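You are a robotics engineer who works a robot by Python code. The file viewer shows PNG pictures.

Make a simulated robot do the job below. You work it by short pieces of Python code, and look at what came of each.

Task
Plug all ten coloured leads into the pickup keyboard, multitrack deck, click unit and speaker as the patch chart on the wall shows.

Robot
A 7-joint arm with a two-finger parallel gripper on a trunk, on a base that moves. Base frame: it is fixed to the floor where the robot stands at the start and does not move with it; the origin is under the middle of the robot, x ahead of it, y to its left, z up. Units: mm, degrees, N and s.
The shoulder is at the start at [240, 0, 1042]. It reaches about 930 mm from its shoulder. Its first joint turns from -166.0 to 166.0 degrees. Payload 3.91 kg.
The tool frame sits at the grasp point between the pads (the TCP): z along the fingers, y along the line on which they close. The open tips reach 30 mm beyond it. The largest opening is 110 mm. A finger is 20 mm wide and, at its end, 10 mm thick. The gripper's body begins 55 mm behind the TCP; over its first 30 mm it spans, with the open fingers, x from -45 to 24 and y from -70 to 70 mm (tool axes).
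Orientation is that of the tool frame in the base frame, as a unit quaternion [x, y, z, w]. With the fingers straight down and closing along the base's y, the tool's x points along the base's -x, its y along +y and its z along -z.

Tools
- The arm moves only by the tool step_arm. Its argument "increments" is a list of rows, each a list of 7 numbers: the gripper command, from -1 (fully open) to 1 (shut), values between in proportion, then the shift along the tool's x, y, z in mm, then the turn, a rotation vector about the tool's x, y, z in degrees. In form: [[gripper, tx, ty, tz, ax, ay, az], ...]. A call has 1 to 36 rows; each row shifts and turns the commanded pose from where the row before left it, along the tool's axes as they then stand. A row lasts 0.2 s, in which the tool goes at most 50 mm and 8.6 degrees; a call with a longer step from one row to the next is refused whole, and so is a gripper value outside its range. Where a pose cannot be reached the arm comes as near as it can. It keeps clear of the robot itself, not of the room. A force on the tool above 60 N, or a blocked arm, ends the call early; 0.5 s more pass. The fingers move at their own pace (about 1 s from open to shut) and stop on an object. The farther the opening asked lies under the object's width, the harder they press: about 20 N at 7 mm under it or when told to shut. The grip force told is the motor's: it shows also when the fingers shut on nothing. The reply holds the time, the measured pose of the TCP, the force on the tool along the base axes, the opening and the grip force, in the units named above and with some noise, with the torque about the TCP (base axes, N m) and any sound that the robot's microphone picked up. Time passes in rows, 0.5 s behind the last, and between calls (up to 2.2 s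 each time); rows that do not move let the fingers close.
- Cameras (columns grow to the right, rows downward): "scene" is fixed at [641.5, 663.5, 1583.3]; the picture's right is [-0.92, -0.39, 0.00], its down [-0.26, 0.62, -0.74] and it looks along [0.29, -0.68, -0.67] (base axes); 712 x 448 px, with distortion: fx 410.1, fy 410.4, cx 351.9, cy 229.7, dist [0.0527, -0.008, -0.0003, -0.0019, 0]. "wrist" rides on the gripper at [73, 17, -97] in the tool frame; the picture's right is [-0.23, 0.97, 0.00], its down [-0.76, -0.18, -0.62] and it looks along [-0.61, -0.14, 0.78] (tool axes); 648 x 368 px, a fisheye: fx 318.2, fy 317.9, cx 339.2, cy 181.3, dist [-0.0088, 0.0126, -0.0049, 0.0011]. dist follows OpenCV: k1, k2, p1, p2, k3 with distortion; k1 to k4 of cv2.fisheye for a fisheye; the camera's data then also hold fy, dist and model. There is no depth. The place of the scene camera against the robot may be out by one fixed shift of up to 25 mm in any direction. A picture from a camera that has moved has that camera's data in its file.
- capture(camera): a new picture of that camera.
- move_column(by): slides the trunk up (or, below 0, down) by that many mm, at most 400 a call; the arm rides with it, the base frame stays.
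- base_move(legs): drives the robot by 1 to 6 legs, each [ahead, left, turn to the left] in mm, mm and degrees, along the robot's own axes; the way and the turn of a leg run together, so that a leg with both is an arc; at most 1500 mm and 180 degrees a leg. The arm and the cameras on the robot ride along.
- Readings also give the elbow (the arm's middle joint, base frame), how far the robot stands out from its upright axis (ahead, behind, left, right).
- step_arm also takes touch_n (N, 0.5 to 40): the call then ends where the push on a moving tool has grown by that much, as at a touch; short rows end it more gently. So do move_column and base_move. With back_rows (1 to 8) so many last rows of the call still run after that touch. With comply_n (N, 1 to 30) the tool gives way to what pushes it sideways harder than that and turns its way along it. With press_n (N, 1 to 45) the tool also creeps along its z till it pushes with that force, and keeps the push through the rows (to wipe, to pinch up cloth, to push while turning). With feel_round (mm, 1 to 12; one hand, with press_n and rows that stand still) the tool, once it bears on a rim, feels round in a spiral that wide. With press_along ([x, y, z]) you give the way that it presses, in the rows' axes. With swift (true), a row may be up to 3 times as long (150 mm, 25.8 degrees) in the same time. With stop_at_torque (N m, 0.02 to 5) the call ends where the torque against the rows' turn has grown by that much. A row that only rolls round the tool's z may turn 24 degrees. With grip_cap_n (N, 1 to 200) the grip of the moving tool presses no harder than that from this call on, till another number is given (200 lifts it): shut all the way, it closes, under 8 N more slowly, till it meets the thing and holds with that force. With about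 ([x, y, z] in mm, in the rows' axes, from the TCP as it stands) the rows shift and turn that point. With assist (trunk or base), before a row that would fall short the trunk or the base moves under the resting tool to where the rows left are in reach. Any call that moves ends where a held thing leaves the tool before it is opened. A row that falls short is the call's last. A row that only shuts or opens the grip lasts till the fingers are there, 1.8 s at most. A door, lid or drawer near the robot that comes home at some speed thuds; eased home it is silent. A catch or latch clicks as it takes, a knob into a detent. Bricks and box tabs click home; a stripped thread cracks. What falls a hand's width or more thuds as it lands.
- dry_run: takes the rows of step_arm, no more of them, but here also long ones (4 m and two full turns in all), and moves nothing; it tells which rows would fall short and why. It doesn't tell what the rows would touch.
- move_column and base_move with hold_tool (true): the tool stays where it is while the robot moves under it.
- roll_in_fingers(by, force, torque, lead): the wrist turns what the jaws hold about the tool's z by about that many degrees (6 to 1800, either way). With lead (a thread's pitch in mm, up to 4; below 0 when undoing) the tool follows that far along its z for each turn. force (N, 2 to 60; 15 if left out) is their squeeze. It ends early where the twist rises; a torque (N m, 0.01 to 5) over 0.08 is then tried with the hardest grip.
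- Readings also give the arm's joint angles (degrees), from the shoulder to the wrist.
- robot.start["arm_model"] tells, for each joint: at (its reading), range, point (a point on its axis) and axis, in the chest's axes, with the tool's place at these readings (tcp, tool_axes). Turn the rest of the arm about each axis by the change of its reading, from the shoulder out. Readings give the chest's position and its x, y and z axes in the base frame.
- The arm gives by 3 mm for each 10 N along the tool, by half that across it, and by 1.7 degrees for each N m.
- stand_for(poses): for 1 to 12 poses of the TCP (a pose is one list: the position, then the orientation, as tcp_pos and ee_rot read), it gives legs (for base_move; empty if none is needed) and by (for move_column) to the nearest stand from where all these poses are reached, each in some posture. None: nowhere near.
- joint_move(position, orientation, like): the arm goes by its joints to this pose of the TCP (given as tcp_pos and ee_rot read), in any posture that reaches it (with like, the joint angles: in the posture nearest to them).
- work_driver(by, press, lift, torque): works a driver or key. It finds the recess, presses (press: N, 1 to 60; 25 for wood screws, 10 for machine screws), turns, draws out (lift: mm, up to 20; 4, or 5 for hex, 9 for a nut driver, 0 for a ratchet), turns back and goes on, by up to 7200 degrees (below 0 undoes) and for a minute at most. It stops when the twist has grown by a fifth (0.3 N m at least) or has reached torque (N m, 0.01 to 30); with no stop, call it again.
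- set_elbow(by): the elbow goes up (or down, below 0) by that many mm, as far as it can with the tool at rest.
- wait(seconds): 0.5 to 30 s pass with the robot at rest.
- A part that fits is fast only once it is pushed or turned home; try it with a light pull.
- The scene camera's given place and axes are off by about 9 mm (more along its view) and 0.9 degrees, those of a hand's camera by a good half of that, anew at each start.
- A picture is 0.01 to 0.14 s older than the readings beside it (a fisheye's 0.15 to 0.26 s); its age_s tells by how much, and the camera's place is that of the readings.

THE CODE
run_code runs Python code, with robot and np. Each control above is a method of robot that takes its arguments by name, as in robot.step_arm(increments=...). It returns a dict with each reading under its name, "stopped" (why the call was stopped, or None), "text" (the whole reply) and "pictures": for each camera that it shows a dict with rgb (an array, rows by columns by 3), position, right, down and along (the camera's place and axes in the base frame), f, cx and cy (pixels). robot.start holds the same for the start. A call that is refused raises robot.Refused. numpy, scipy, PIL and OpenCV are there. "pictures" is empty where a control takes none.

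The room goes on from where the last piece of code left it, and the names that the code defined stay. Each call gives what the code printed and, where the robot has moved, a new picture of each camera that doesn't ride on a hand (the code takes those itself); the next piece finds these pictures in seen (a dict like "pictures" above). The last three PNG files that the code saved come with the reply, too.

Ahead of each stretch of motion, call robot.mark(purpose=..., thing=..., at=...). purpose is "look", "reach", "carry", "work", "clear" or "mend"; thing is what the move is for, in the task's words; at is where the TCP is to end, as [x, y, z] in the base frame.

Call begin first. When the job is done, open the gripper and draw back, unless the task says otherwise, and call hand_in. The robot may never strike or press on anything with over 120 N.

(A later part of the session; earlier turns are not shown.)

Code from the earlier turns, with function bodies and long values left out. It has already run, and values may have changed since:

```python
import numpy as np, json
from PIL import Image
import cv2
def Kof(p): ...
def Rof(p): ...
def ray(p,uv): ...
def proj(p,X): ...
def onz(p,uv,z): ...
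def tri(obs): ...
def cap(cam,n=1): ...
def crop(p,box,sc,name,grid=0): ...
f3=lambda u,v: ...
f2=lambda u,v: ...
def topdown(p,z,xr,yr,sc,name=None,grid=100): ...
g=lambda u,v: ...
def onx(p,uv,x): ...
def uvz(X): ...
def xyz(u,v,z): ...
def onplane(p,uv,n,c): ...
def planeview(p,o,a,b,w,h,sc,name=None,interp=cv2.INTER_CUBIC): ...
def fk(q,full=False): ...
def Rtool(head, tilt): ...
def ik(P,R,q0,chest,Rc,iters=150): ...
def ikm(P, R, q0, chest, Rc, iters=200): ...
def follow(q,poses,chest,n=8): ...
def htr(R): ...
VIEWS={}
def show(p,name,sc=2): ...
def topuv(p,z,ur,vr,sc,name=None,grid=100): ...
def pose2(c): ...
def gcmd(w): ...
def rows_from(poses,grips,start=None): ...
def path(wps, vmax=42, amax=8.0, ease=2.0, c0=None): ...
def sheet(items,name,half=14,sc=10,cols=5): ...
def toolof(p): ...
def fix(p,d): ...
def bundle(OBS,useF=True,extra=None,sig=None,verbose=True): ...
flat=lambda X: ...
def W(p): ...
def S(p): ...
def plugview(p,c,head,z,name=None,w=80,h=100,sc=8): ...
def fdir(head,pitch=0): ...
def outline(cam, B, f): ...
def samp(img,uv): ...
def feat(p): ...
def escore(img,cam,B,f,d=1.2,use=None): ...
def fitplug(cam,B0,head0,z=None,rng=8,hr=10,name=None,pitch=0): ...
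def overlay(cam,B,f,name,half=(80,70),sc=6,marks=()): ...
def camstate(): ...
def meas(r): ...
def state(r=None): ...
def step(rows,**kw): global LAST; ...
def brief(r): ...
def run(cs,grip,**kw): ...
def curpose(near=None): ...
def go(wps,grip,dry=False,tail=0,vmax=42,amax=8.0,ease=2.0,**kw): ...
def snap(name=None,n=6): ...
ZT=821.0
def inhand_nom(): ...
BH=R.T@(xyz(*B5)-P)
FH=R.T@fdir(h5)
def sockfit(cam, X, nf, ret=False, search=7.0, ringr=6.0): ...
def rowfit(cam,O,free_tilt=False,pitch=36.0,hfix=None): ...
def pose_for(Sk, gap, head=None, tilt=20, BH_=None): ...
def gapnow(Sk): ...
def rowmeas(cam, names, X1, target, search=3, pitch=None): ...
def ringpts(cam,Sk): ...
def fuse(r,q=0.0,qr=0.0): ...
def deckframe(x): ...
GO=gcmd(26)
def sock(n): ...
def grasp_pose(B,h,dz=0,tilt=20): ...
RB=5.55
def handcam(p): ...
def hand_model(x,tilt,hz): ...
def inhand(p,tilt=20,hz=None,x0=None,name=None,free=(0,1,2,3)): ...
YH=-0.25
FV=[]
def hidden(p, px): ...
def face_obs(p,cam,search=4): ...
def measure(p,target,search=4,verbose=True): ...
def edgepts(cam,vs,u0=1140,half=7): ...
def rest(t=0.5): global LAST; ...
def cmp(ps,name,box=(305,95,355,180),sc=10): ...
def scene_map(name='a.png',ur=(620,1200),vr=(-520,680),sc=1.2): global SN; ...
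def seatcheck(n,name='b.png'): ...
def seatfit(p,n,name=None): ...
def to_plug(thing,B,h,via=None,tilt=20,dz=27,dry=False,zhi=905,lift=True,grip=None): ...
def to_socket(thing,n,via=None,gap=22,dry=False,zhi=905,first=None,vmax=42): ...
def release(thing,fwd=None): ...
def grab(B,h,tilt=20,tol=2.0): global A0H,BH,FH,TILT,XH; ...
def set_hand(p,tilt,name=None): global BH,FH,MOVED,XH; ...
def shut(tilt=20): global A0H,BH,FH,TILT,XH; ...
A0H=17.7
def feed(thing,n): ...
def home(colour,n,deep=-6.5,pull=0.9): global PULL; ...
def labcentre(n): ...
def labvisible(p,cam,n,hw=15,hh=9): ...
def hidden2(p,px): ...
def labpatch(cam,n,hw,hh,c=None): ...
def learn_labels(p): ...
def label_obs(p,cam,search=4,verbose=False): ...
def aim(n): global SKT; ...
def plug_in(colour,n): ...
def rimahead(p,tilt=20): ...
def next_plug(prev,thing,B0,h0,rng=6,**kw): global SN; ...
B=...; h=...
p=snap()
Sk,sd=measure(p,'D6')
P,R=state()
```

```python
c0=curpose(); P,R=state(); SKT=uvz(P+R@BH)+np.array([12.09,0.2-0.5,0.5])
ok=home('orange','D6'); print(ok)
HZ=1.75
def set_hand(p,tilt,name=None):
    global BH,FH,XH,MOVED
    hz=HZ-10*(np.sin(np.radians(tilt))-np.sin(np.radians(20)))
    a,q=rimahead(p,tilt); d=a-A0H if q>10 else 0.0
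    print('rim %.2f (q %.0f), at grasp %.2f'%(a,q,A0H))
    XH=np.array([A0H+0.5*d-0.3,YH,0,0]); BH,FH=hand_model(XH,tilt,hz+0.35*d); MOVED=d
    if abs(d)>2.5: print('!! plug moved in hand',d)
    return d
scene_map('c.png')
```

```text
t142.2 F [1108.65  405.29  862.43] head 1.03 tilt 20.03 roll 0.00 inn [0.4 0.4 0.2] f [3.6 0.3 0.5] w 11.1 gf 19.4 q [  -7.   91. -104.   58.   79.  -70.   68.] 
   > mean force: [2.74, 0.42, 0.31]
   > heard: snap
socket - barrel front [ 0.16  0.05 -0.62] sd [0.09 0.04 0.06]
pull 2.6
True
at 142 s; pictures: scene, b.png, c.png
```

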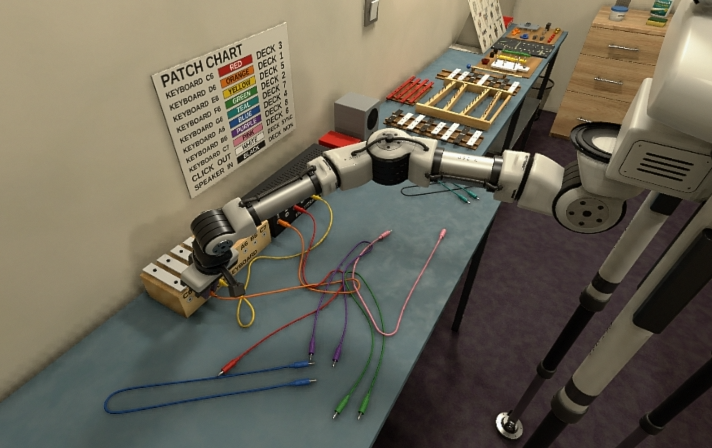

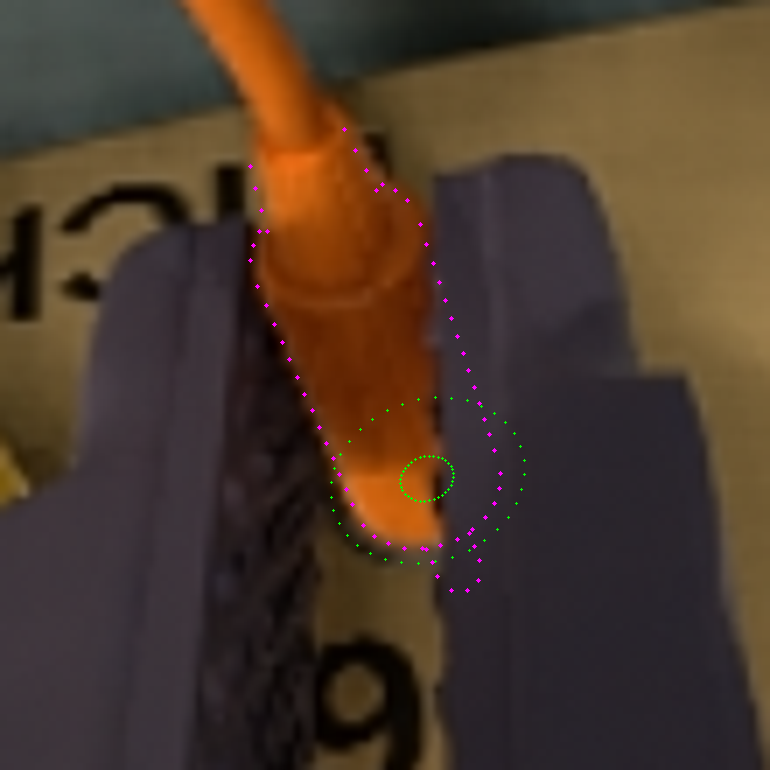

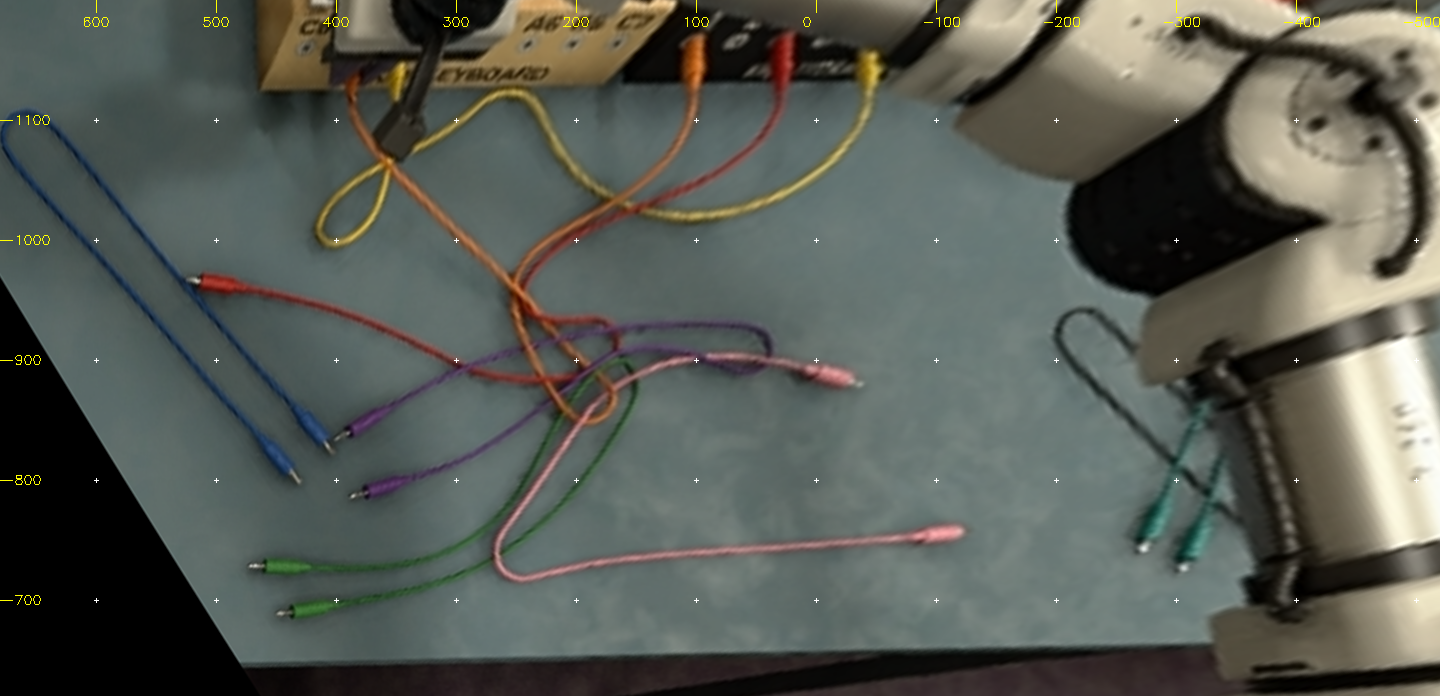

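```python
B,h=next_plug('orange lead','red lead',(966,510),82,rng=6,zhi=900)
def footprint(p,B,h,name='c.png',tilt=20,w=26):
    gp=grasp_pose(B,h,0,tilt); im=plugview(W(p),gp,h,ZT+2.5,w=110,h=100,sc=7)
    for sg in (-1,1):
        x0,x1=sorted([55+sg*w/2,55+sg*(w/2+10)]); cv2.rectangle(im,(int(x0*7),int((50-9.4)*7)),(int(x1*7),int((50+9.4)*7)),(0,255,0),1)
    Image.fromarray(im).save(name)
footprint(VIEWS['pre'],B,h)
```

```text
plug front [965.04 513.75 826.6 ] head 81.3 score 8.76
t143.0 F [1110.14  405.53  862.21] head 1.13 tilt 19.97 roll -0.02 inn [ 1.3  0.8 -0.8] f [ 1.  -0.5 -0.1] w 25.7 gf 0.0 q [  -7.   91. -104.   57.   80.  -70.   67.] 
13 rows; dry: every row is in reach
t146.3 F [962.38 497.7  850.73] head 81.33 tilt 20.01 roll -0.13 inn [-0.5 -0.4  0.2] f [ 0.6 -0.5  0. ] w 25.7 gf 0.1 q [ -3.  86. -98.  75.  89. -62.  -3.] 
   > mean force: [-0.11, -0.5, 0.1]
plug front [965.02 512.45 826.6 ] head 81.0 score 8.67
at 146 s; pictures: scene, a.png, b.png, c.png
```

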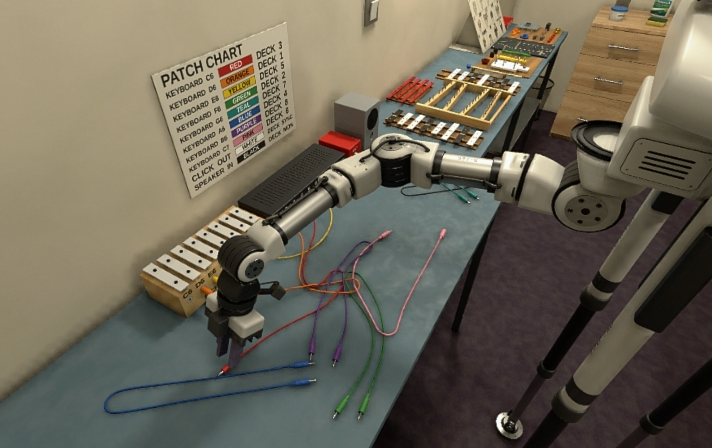

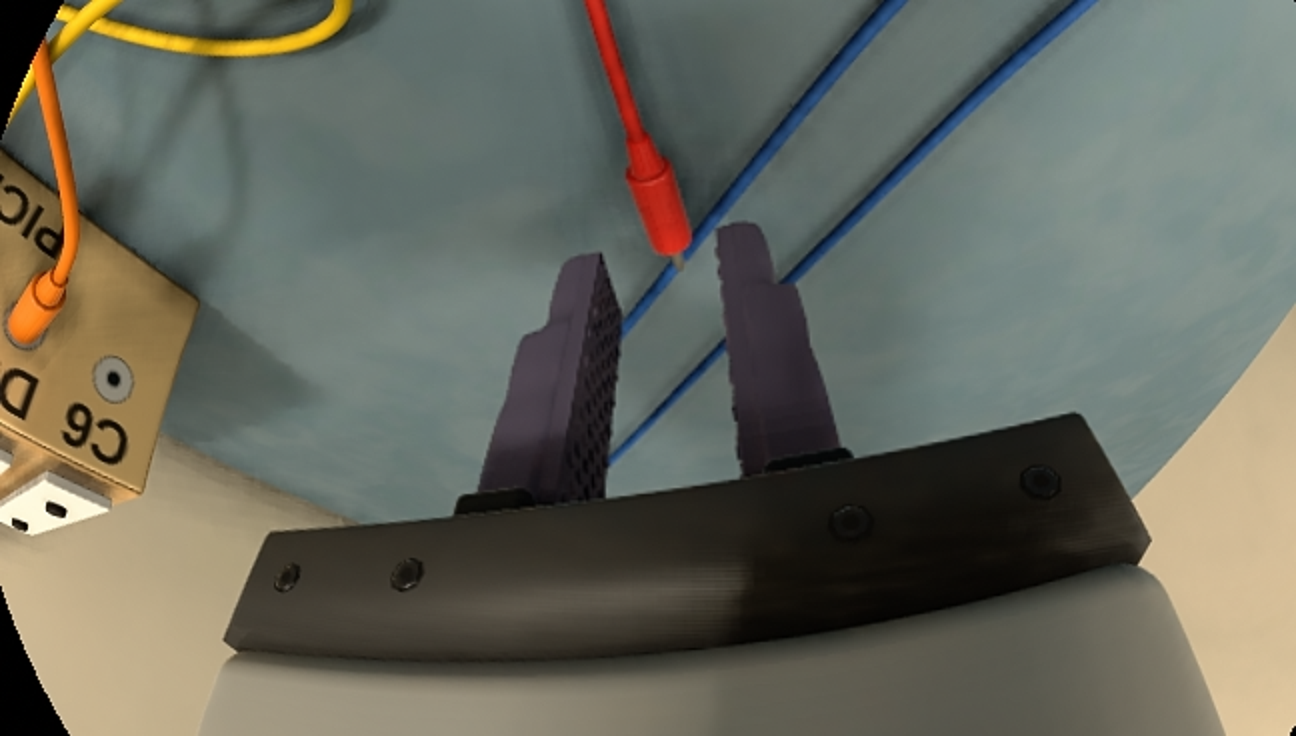

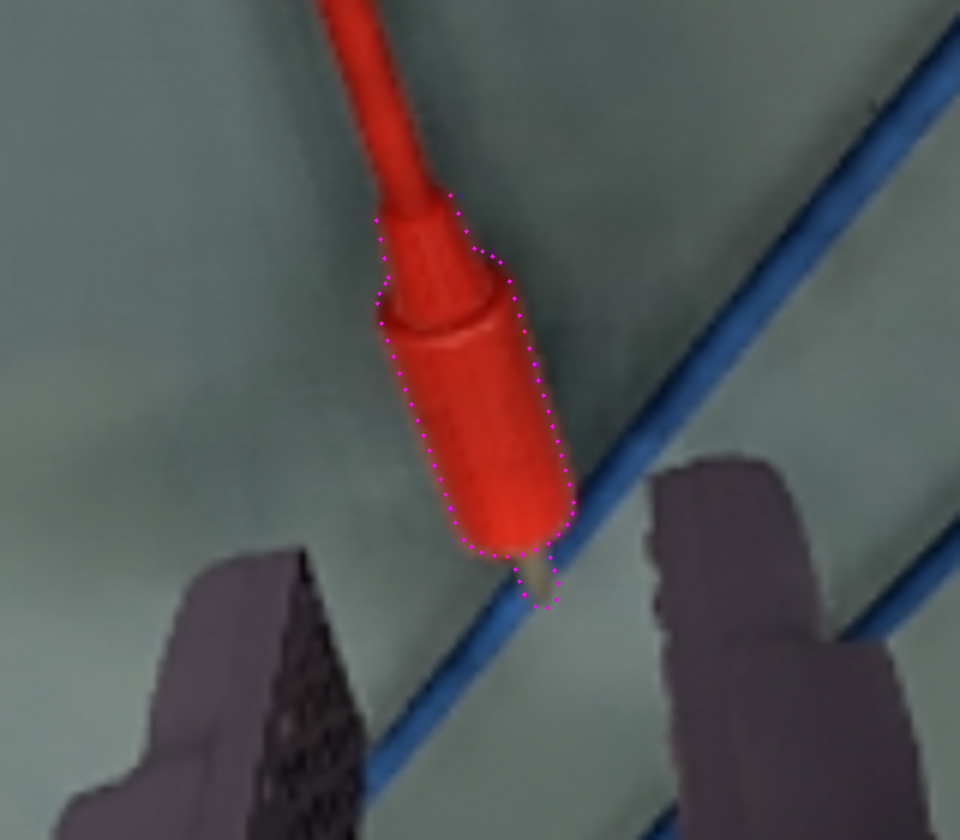

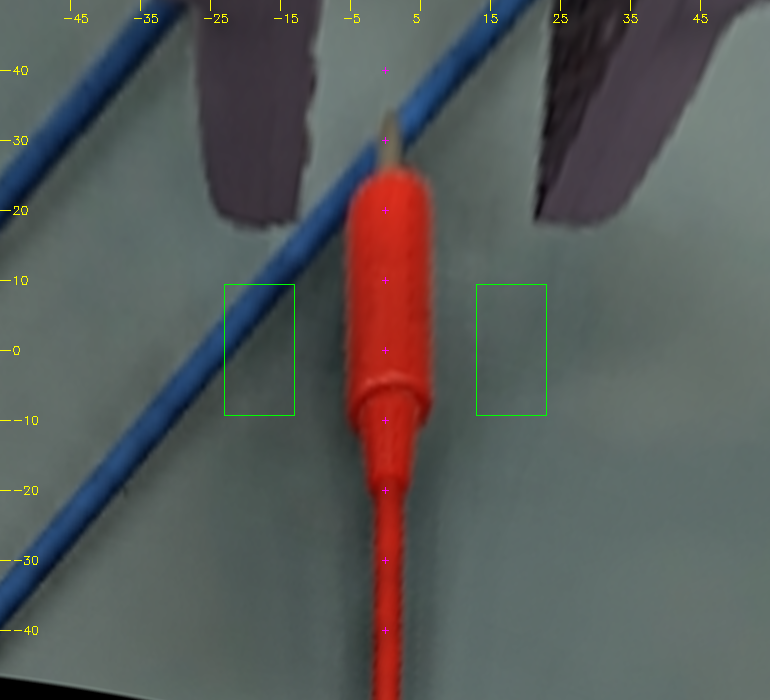

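```python
def grab(B,h,tilt=20,tol=2.2,w=26):
    c0=curpose(); gp=grasp_pose(B,h,0,tilt); cs=[]
    zs=list(np.arange(c0[2]-4.5,gp[2]+4.5,-4.8))+[gp[2]+d for d in (3.5,2,1,0,-1,-2,-3,-4,-5)]
    for i,z in enumerate(zs):
        c=c0+(gp-c0)*min(1,(i+1)/3); c[2]=z; cs.append(c)
    d=robot.dry_run(increments=rows_from([pose2(c) for c in cs],[GO]*len(cs)))
    if 'every row is in reach' not in d['text']: print(d['text']); return False
    r=run(cs,gcmd(w),touch_n=2.0); dz=curpose()[2]-gp[2]
    if not r['stopped'] or abs(dz)>tol:
        print('!! odd touch',dz); show(snap(),'a.png'); return False
    return shut(tilt)
if grab(B,h,w=20):
    ok=to_socket('red lead','C6',via=[(1010,475,890,42,20)],vmax=32); print(ok)
scene_map('c.png')
```

```text
t148.9 F [962.75 496.63 823.61] head 80.92 tilt 20.00 roll -0.04 inn [ 0.7 -0.1 -0.2] f [-0.5 -1.5  0.8] w 19.5 gf 0.1 q [ -3.  84. -98.  74.  87. -60.  -3.] STOP
   > stopped in row 11: the force on the tool changed by as much as was asked; the commanded pose now lies on the row's line, as far along as the tool got
t149.7 F [962.82 496.53 823.69] head 80.89 tilt 20.00 roll -0.09 inn [ 0.1 -0.3  0.2] f [-0.7  1.   0.3] w 10.6 gf 20.2 q [ -3.  84. -98.  74.  87. -60.  -3.] 
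   > mean force: [-0.04, 0.03, 0.18]
rim 18.35 (q 23), at grasp 18.35
13 rows; dry: every row is in reach
t153.2 F [1088.84  440.19  861.78] head 1.14 tilt 19.96 roll 0.12 inn [ 1.   0.1 -1.1] f [-0.1 -0.3  0.3] w 10.6 gf 19.9 q [ -11.   88. -101.   56.   76.  -72.   70.] 
   > mean force: [0.03, -0.1, -0.22]
rim 18.10 (q 20), at grasp 18.35
face F6:0.2 G6:0.2 A6:1.0 B6:0.5 C7:0.5 LG6:0.2 LA6:0.6 LB6:0.5 LF6:0.4 | shift [-1.94  0.75  0.35] turn [-0.03 -0.01  0.  ] sd [0.45 0.37 0.29]
C6 - tip [5.67 0.66 1.13]
False
at 153 s; pictures: scene, a.png, b.png, c.png
```

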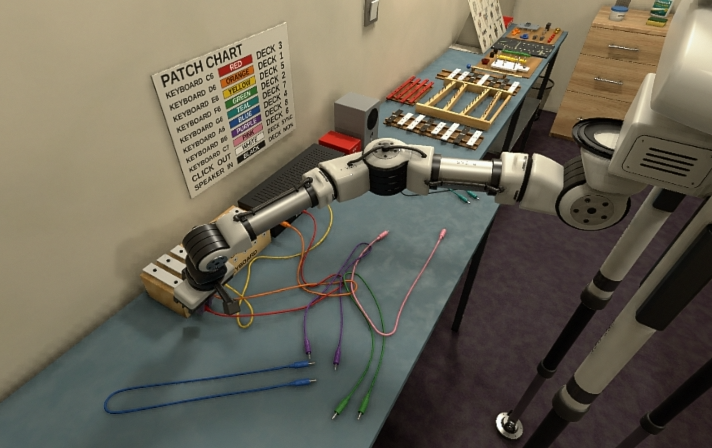

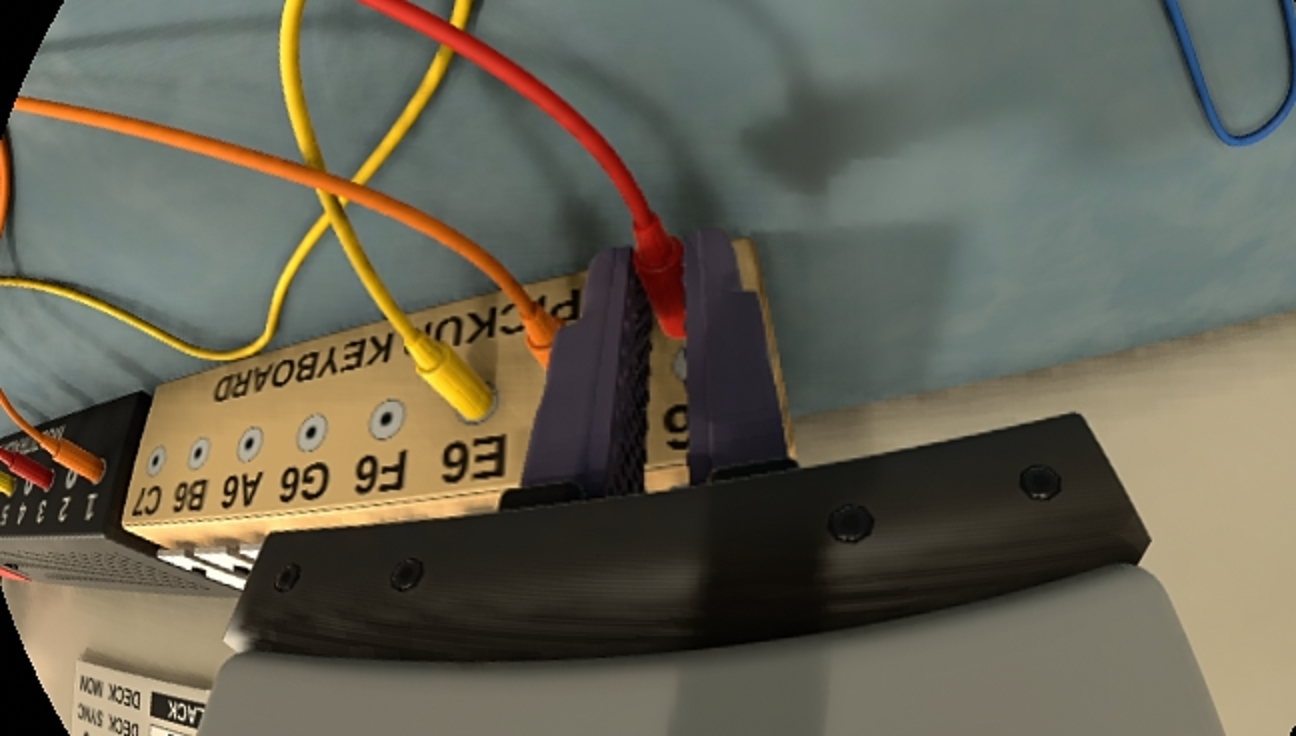

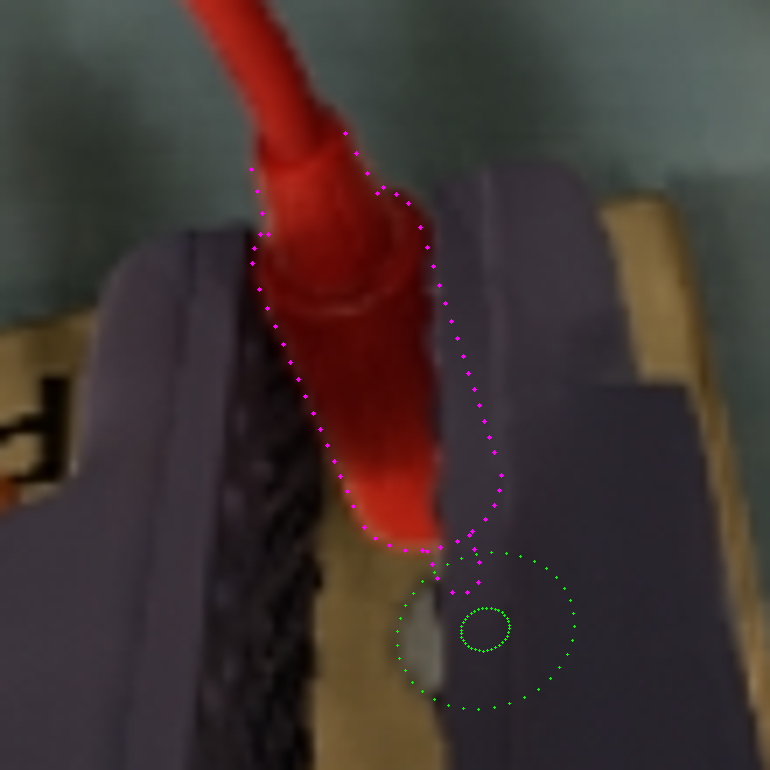

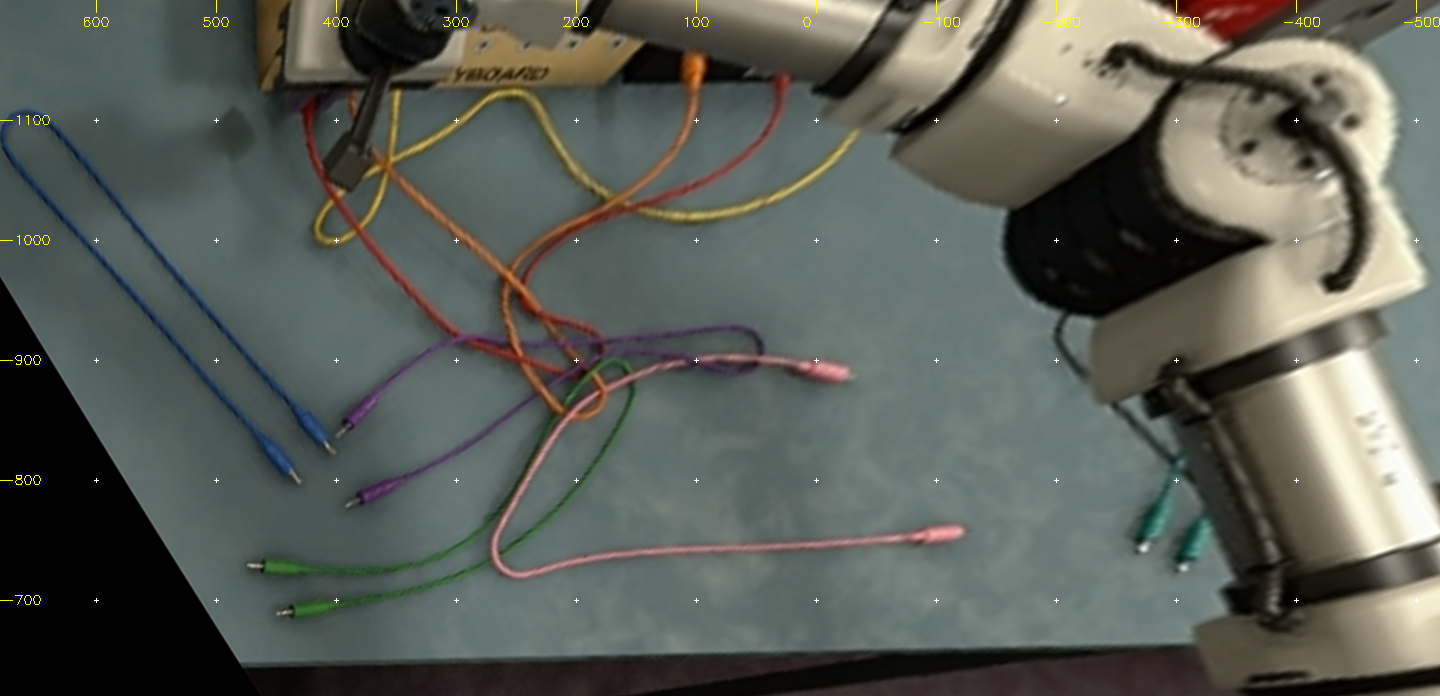

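```python
SKT=SKT+[0,0,-0.25]
ok=plug_in('red','C6')
scene_map('c.png')
```

```text
t154.9 F [1098.76  441.01  862.51] head 1.00 tilt 20.01 roll 0.02 inn [ 0.8  0.  -0.4] f [-1.5 -1.8  0.2] w 10.6 gf 20.0 q [ -12.   88. -100.   52.   76.  -72.   67.] 
gap 9.8
t158.2 F [1107.08  441.12  862.59] head 1.00 tilt 20.01 roll 0.00 inn [-0.3 -0.2 -0.5] f [ 6.  -1.1  1.8] w 10.6 gf 20.2 q [ -13.   88. -100.   49.   76.  -72.   65.] 
   > mean force: [5.21, -1.94, 1.25]
   > heard: snap
socket - barrel front [-0.53  0.05 -0.  ] sd [0.44 0.41 0.32]
pull 5.4
SEATED red C6
at 158 s; pictures: scene, b.png, c.png
```

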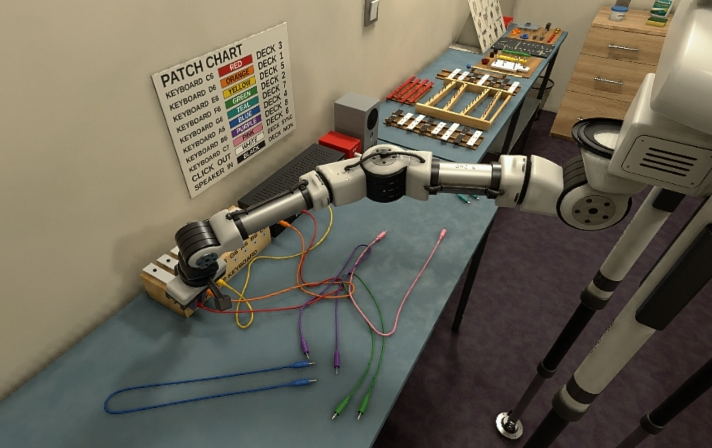

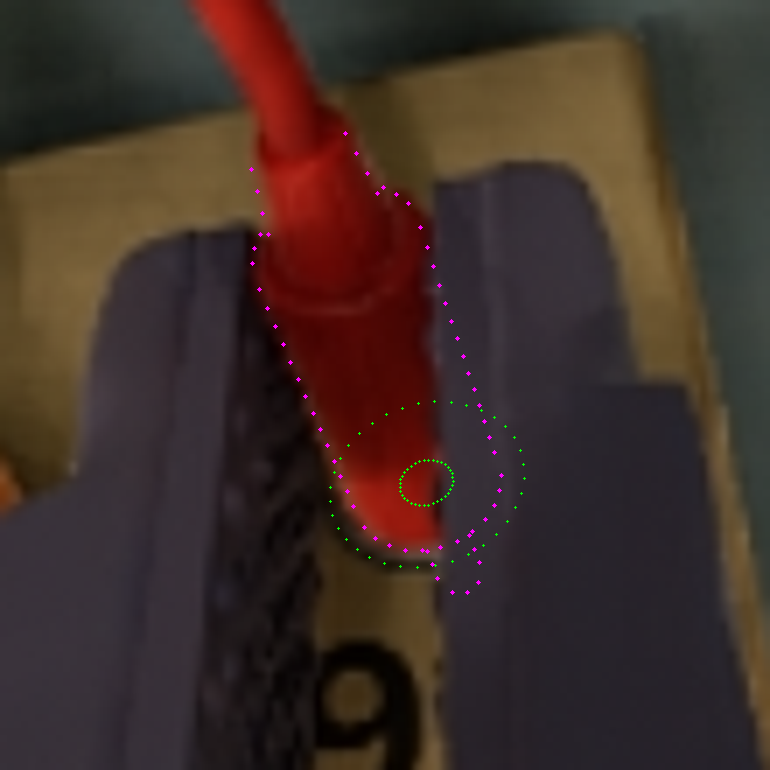

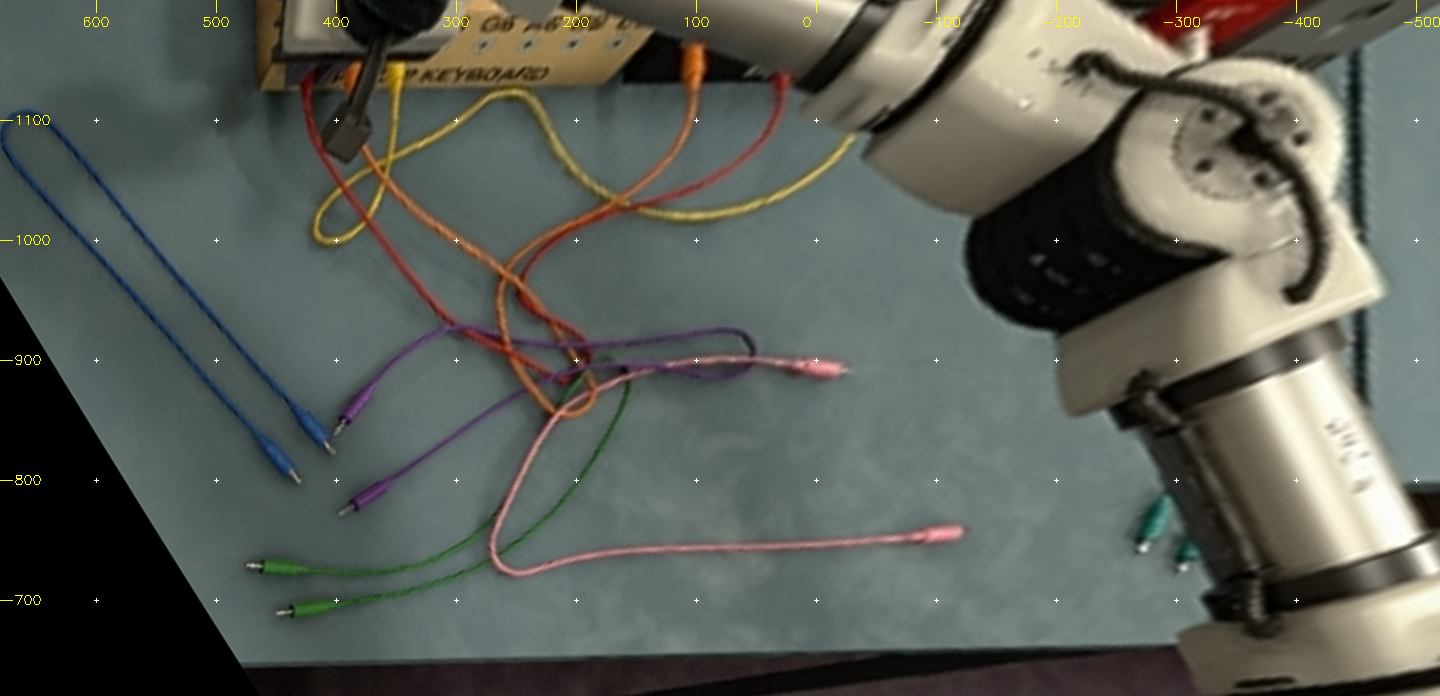

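```python
B,h=next_plug('red lead','purple lead',(847,394),140,rng=6,zhi=915)
footprint(VIEWS['pre'],B,h)
```

```text
plug front [850.13 392.87 826.6 ] head 142.8 score 5.51
t159.1 F [1109.14  441.34  862.29] head 0.99 tilt 20.01 roll -0.03 inn [-0.4  0.7 -1.1] f [-0.1  0.9  0.2] w 26.1 gf 0.0 q [-14.  87. -99.  48.  76. -72.  65.] 
21 rows; dry: every row is in reach
t164.0 F [862.29 383.51 851.09] head 142.72 tilt 20.28 roll 0.02 inn [-0.7  0.3  0.6] f [ 0.3 -0.5 -0.5] w 26.1 gf 0.1 q [ 12.  82. -93.  94.  99. -78. -63.] 
   > mean force: [-0.16, 0.1, -0.26]
plug front [851.15 394.86 826.6 ] head 141.8 score 5.26
at 164 s; pictures: scene, a.png, b.png, c.png
```

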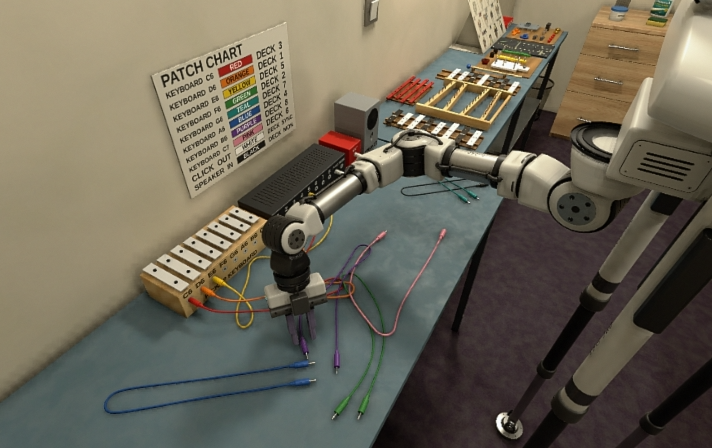

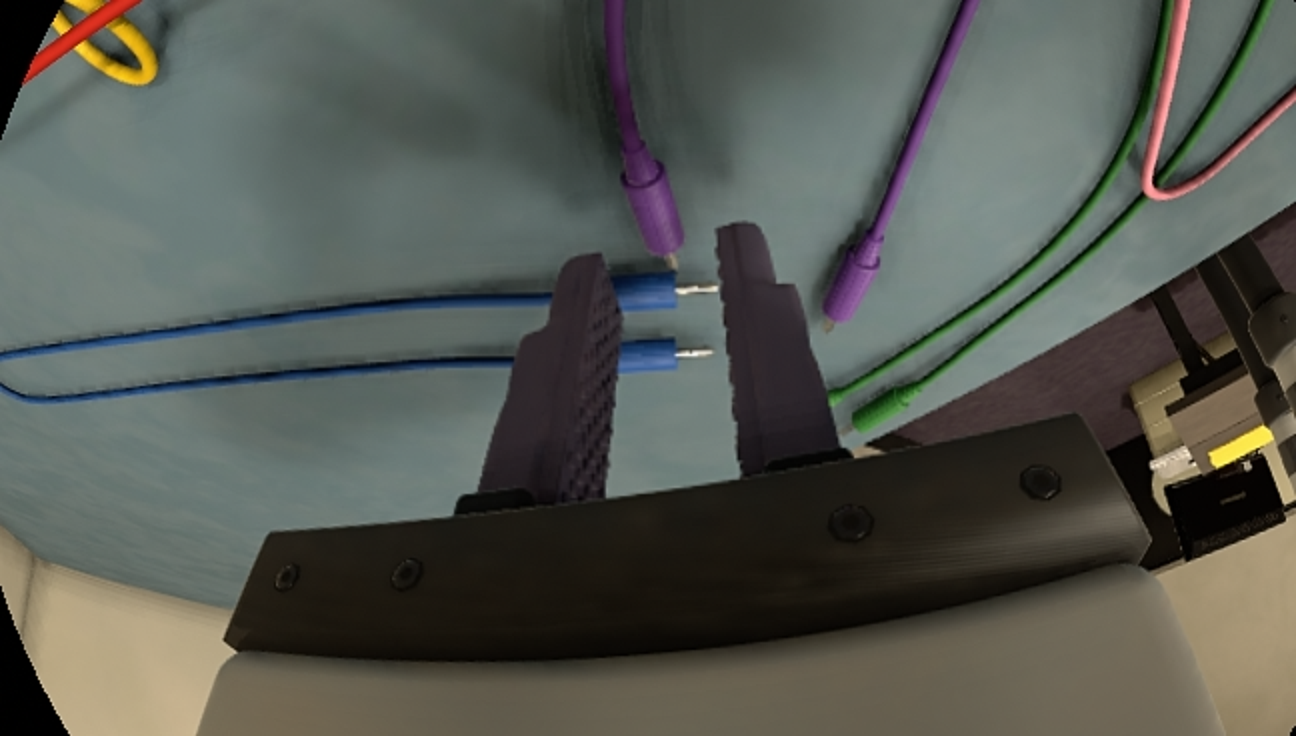

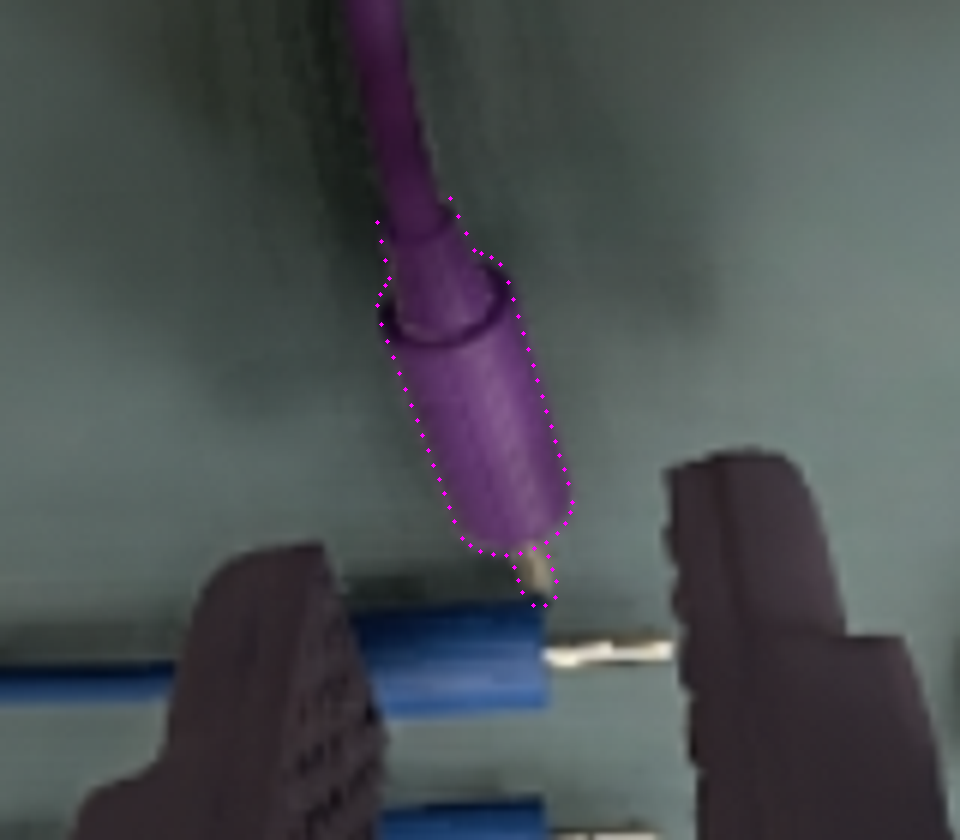

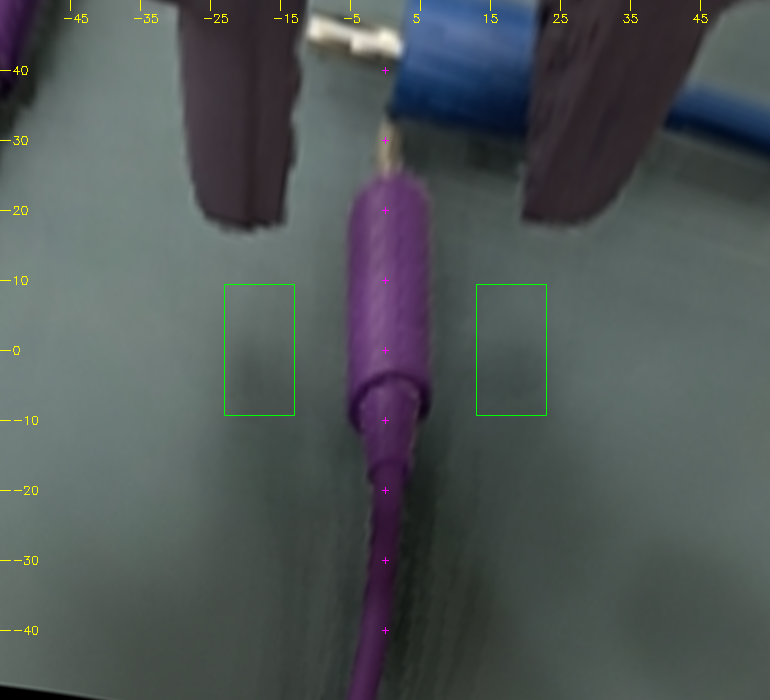

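```python
ok=grab(B,h); print(ok)
cmp([FV[2],VIEWS['held'],FV[6]],'a.png')
def featrows(x,tilt,hz):
    hc=handcam(VIEWS['held']); b,f=hand_model(np.array(x,float),tilt,hz); up=np.cross(f,[0,1.,0]); up*=-np.sign(up[2])
    return [round(float(proj(hc,b-d*f+r_*up)[1]),1) for d,r_ in ((38,3.0),(28,RB),(0,RB))]
for x,hz in (([16.3,YH,0,0],1.75),([17.3,YH,0,0],1.75),([16.3,YH,-4,0],1.75),([16.3,YH,0,0],2.75)): print(x,hz,featrows(x,20,hz))
```

```text
t166.7 F [863.52 385.15 822.97] head 141.86 tilt 19.93 roll 0.09 inn [-0.5  0.6  0. ] f [ 0.1 -1.2  0.3] w 26.1 gf 0.0 q [ 12.  79. -95.  92.  97. -76. -63.] STOP
   > stopped in row 11: the force on the tool changed by as much as was asked; the commanded pose now lies on the row's line, as far along as the tool got
t167.4 F [863.44 385.22 822.93] head 141.88 tilt 19.91 roll 0.12 inn [-0.3  0.3 -0.1] f [-0.7 -0.6 -0.9] w 10.5 gf 19.8 q [ 12.  79. -95.  92.  97. -76. -63.] 
   > mean force: [-0.27, 0.08, 0.18]
rim 17.90 (q 20), at grasp 17.90
True
[16.3, -0.25, 0, 0] 1.75 [114.1, 133.5, 167.4]
[17.3, -0.25, 0, 0] 1.75 [115.6, 134.8, 168.5]
[16.3, -0.25, -4, 0] 1.75 [116.8, 135.1, 165.6]
[16.3, -0.25, 0, 0] 2.75 [115.8, 135.2, 169.1]
at 168 s; pictures: scene, c.png, a.png
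```

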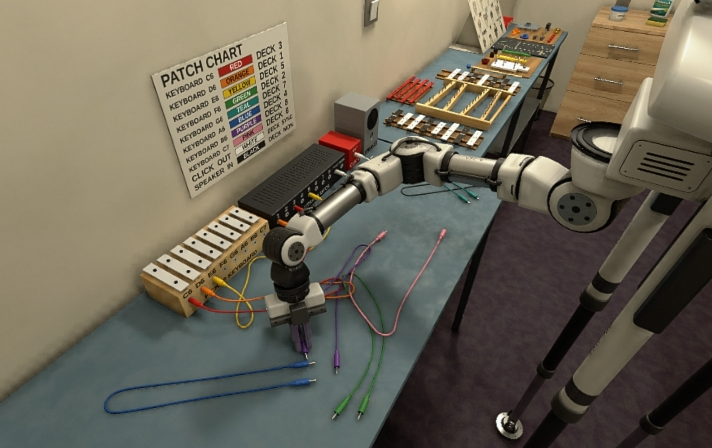

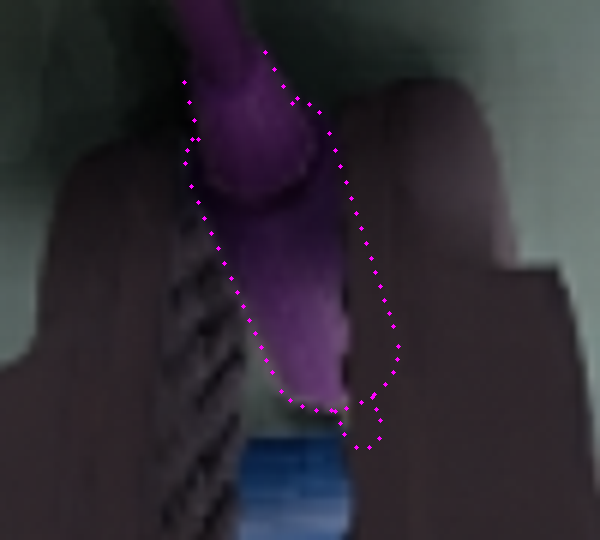

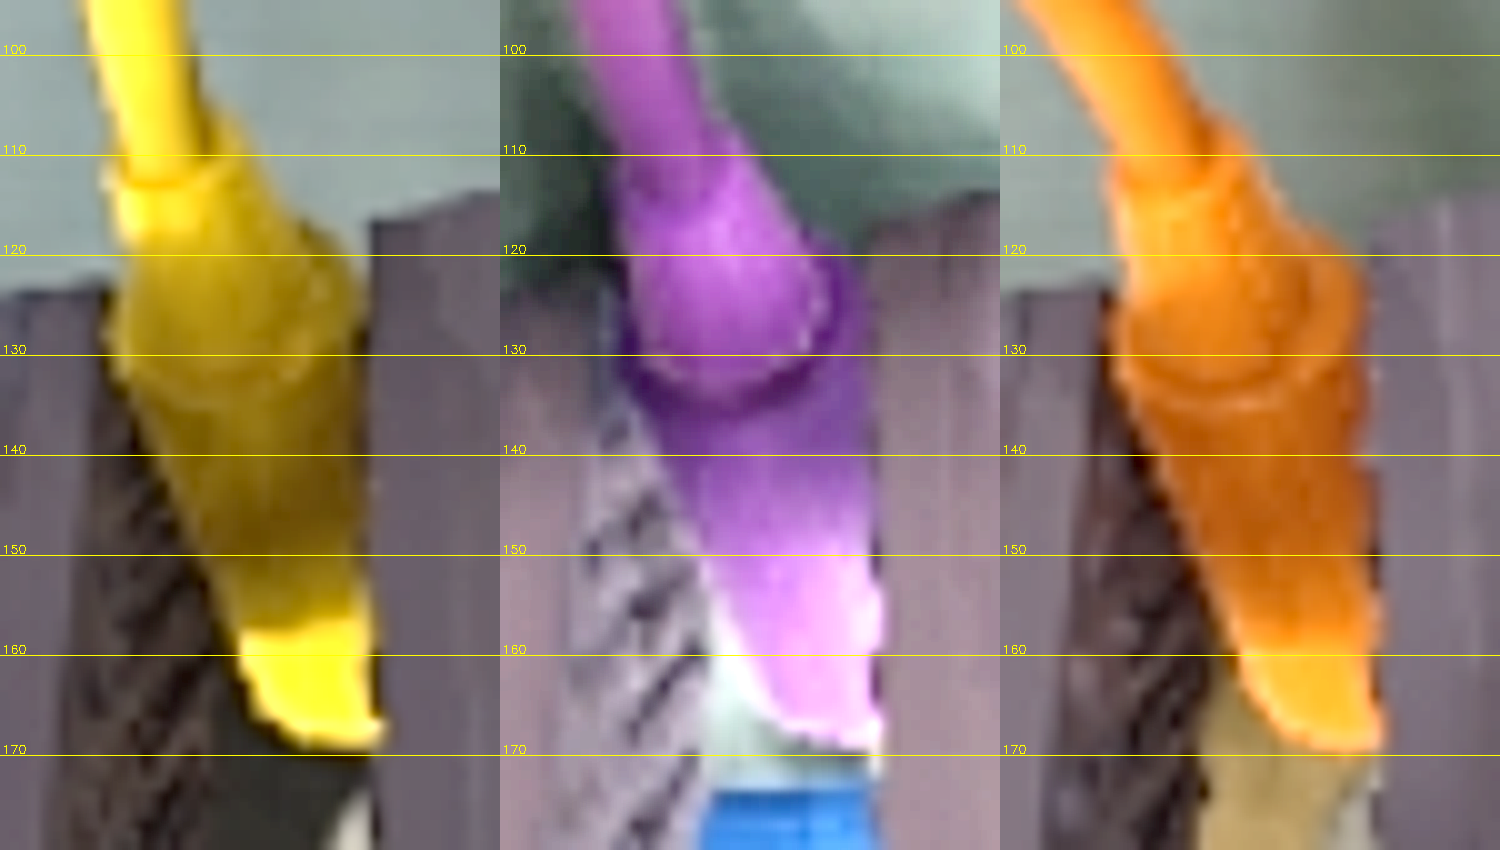

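```python
TG=20; PIT=0.0
def set_hand(p,tilt=None,name=None):
    global BH,FH,XH,MOVED,TILT
    hz=HZ-10*(np.sin(np.radians(TG))-np.sin(np.radians(20)))
    a,q=rimahead(p,TG); d=a-A0H if q>10 else 0.0
    print('rim %.2f (q %.0f), at grasp %.2f'%(a,q,A0H))
    XH=np.array([A0H+0.5*d-0.3,YH,0,0]); BH,_=hand_model(XH,TG,hz+0.35*d); _,FH=hand_model(XH+[0,0,PIT,0],TG,hz); MOVED=d; TILT=TG-PIT
    if abs(d)>2.5: print('!! plug moved in hand',d)
    return d
def shut(tilt=20):
    global TG,PIT,A0H
    r=step([[1,0,0,0,0,0,0]]); brief(r); TG=tilt; PIT=0.0
    p=snap('held'); A0H,q=rimahead(p,tilt); set_hand(p); overlay(handcam(p),BH,FH,'c.png',half=(50,45),sc=6)
    return 9<r['width']<12.5 and abs(A0H-16.3)<3
PIT=-2.5; A0H=17.0; set_hand(VIEWS['held'])
ok=to_socket('purple lead','B6',via=[(945,385,905,95,21),(1030,305,905,38,22)],vmax=32); print(ok)
cmp([FV[2],FV[-1],FV[6]],'b.png')
scene_map('c.png')
```

```text
rim 17.90 (q 20), at grasp 17.00
21 rows; dry: every row is in reach
t172.6 F [1092.83  229.75  862.61] head 0.98 tilt 22.56 roll -0.26 inn [-0.3 -0.3  1.6] f [-0.8 -0.4 -0.4] w 10.5 gf 19.9 q [ 23.  88. -98.  90.  66. -74.  70.] 
   > mean force: [-0.32, 0.05, -0.34]
rim 16.55 (q 16), at grasp 17.00
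face d2:0.8 d4:0.3 F6:0.2 G6:0.4 A6:0.3 Ld1:0.3 Ld2:1.0 Ld3:0.8 Ld4:0.4 LD6:0.1 LG6:0.1 LA6:0.4 LF6:0.5 | shift [-0.67  0.51 -0.14] turn [ 0.08 -0.02  0.01] sd [0.06 0.03 0.03]
B6 - tip [ 8.15  0.99 -0.9 ]
True
at 173 s; pictures: scene, a.png, b.png, c.png
```

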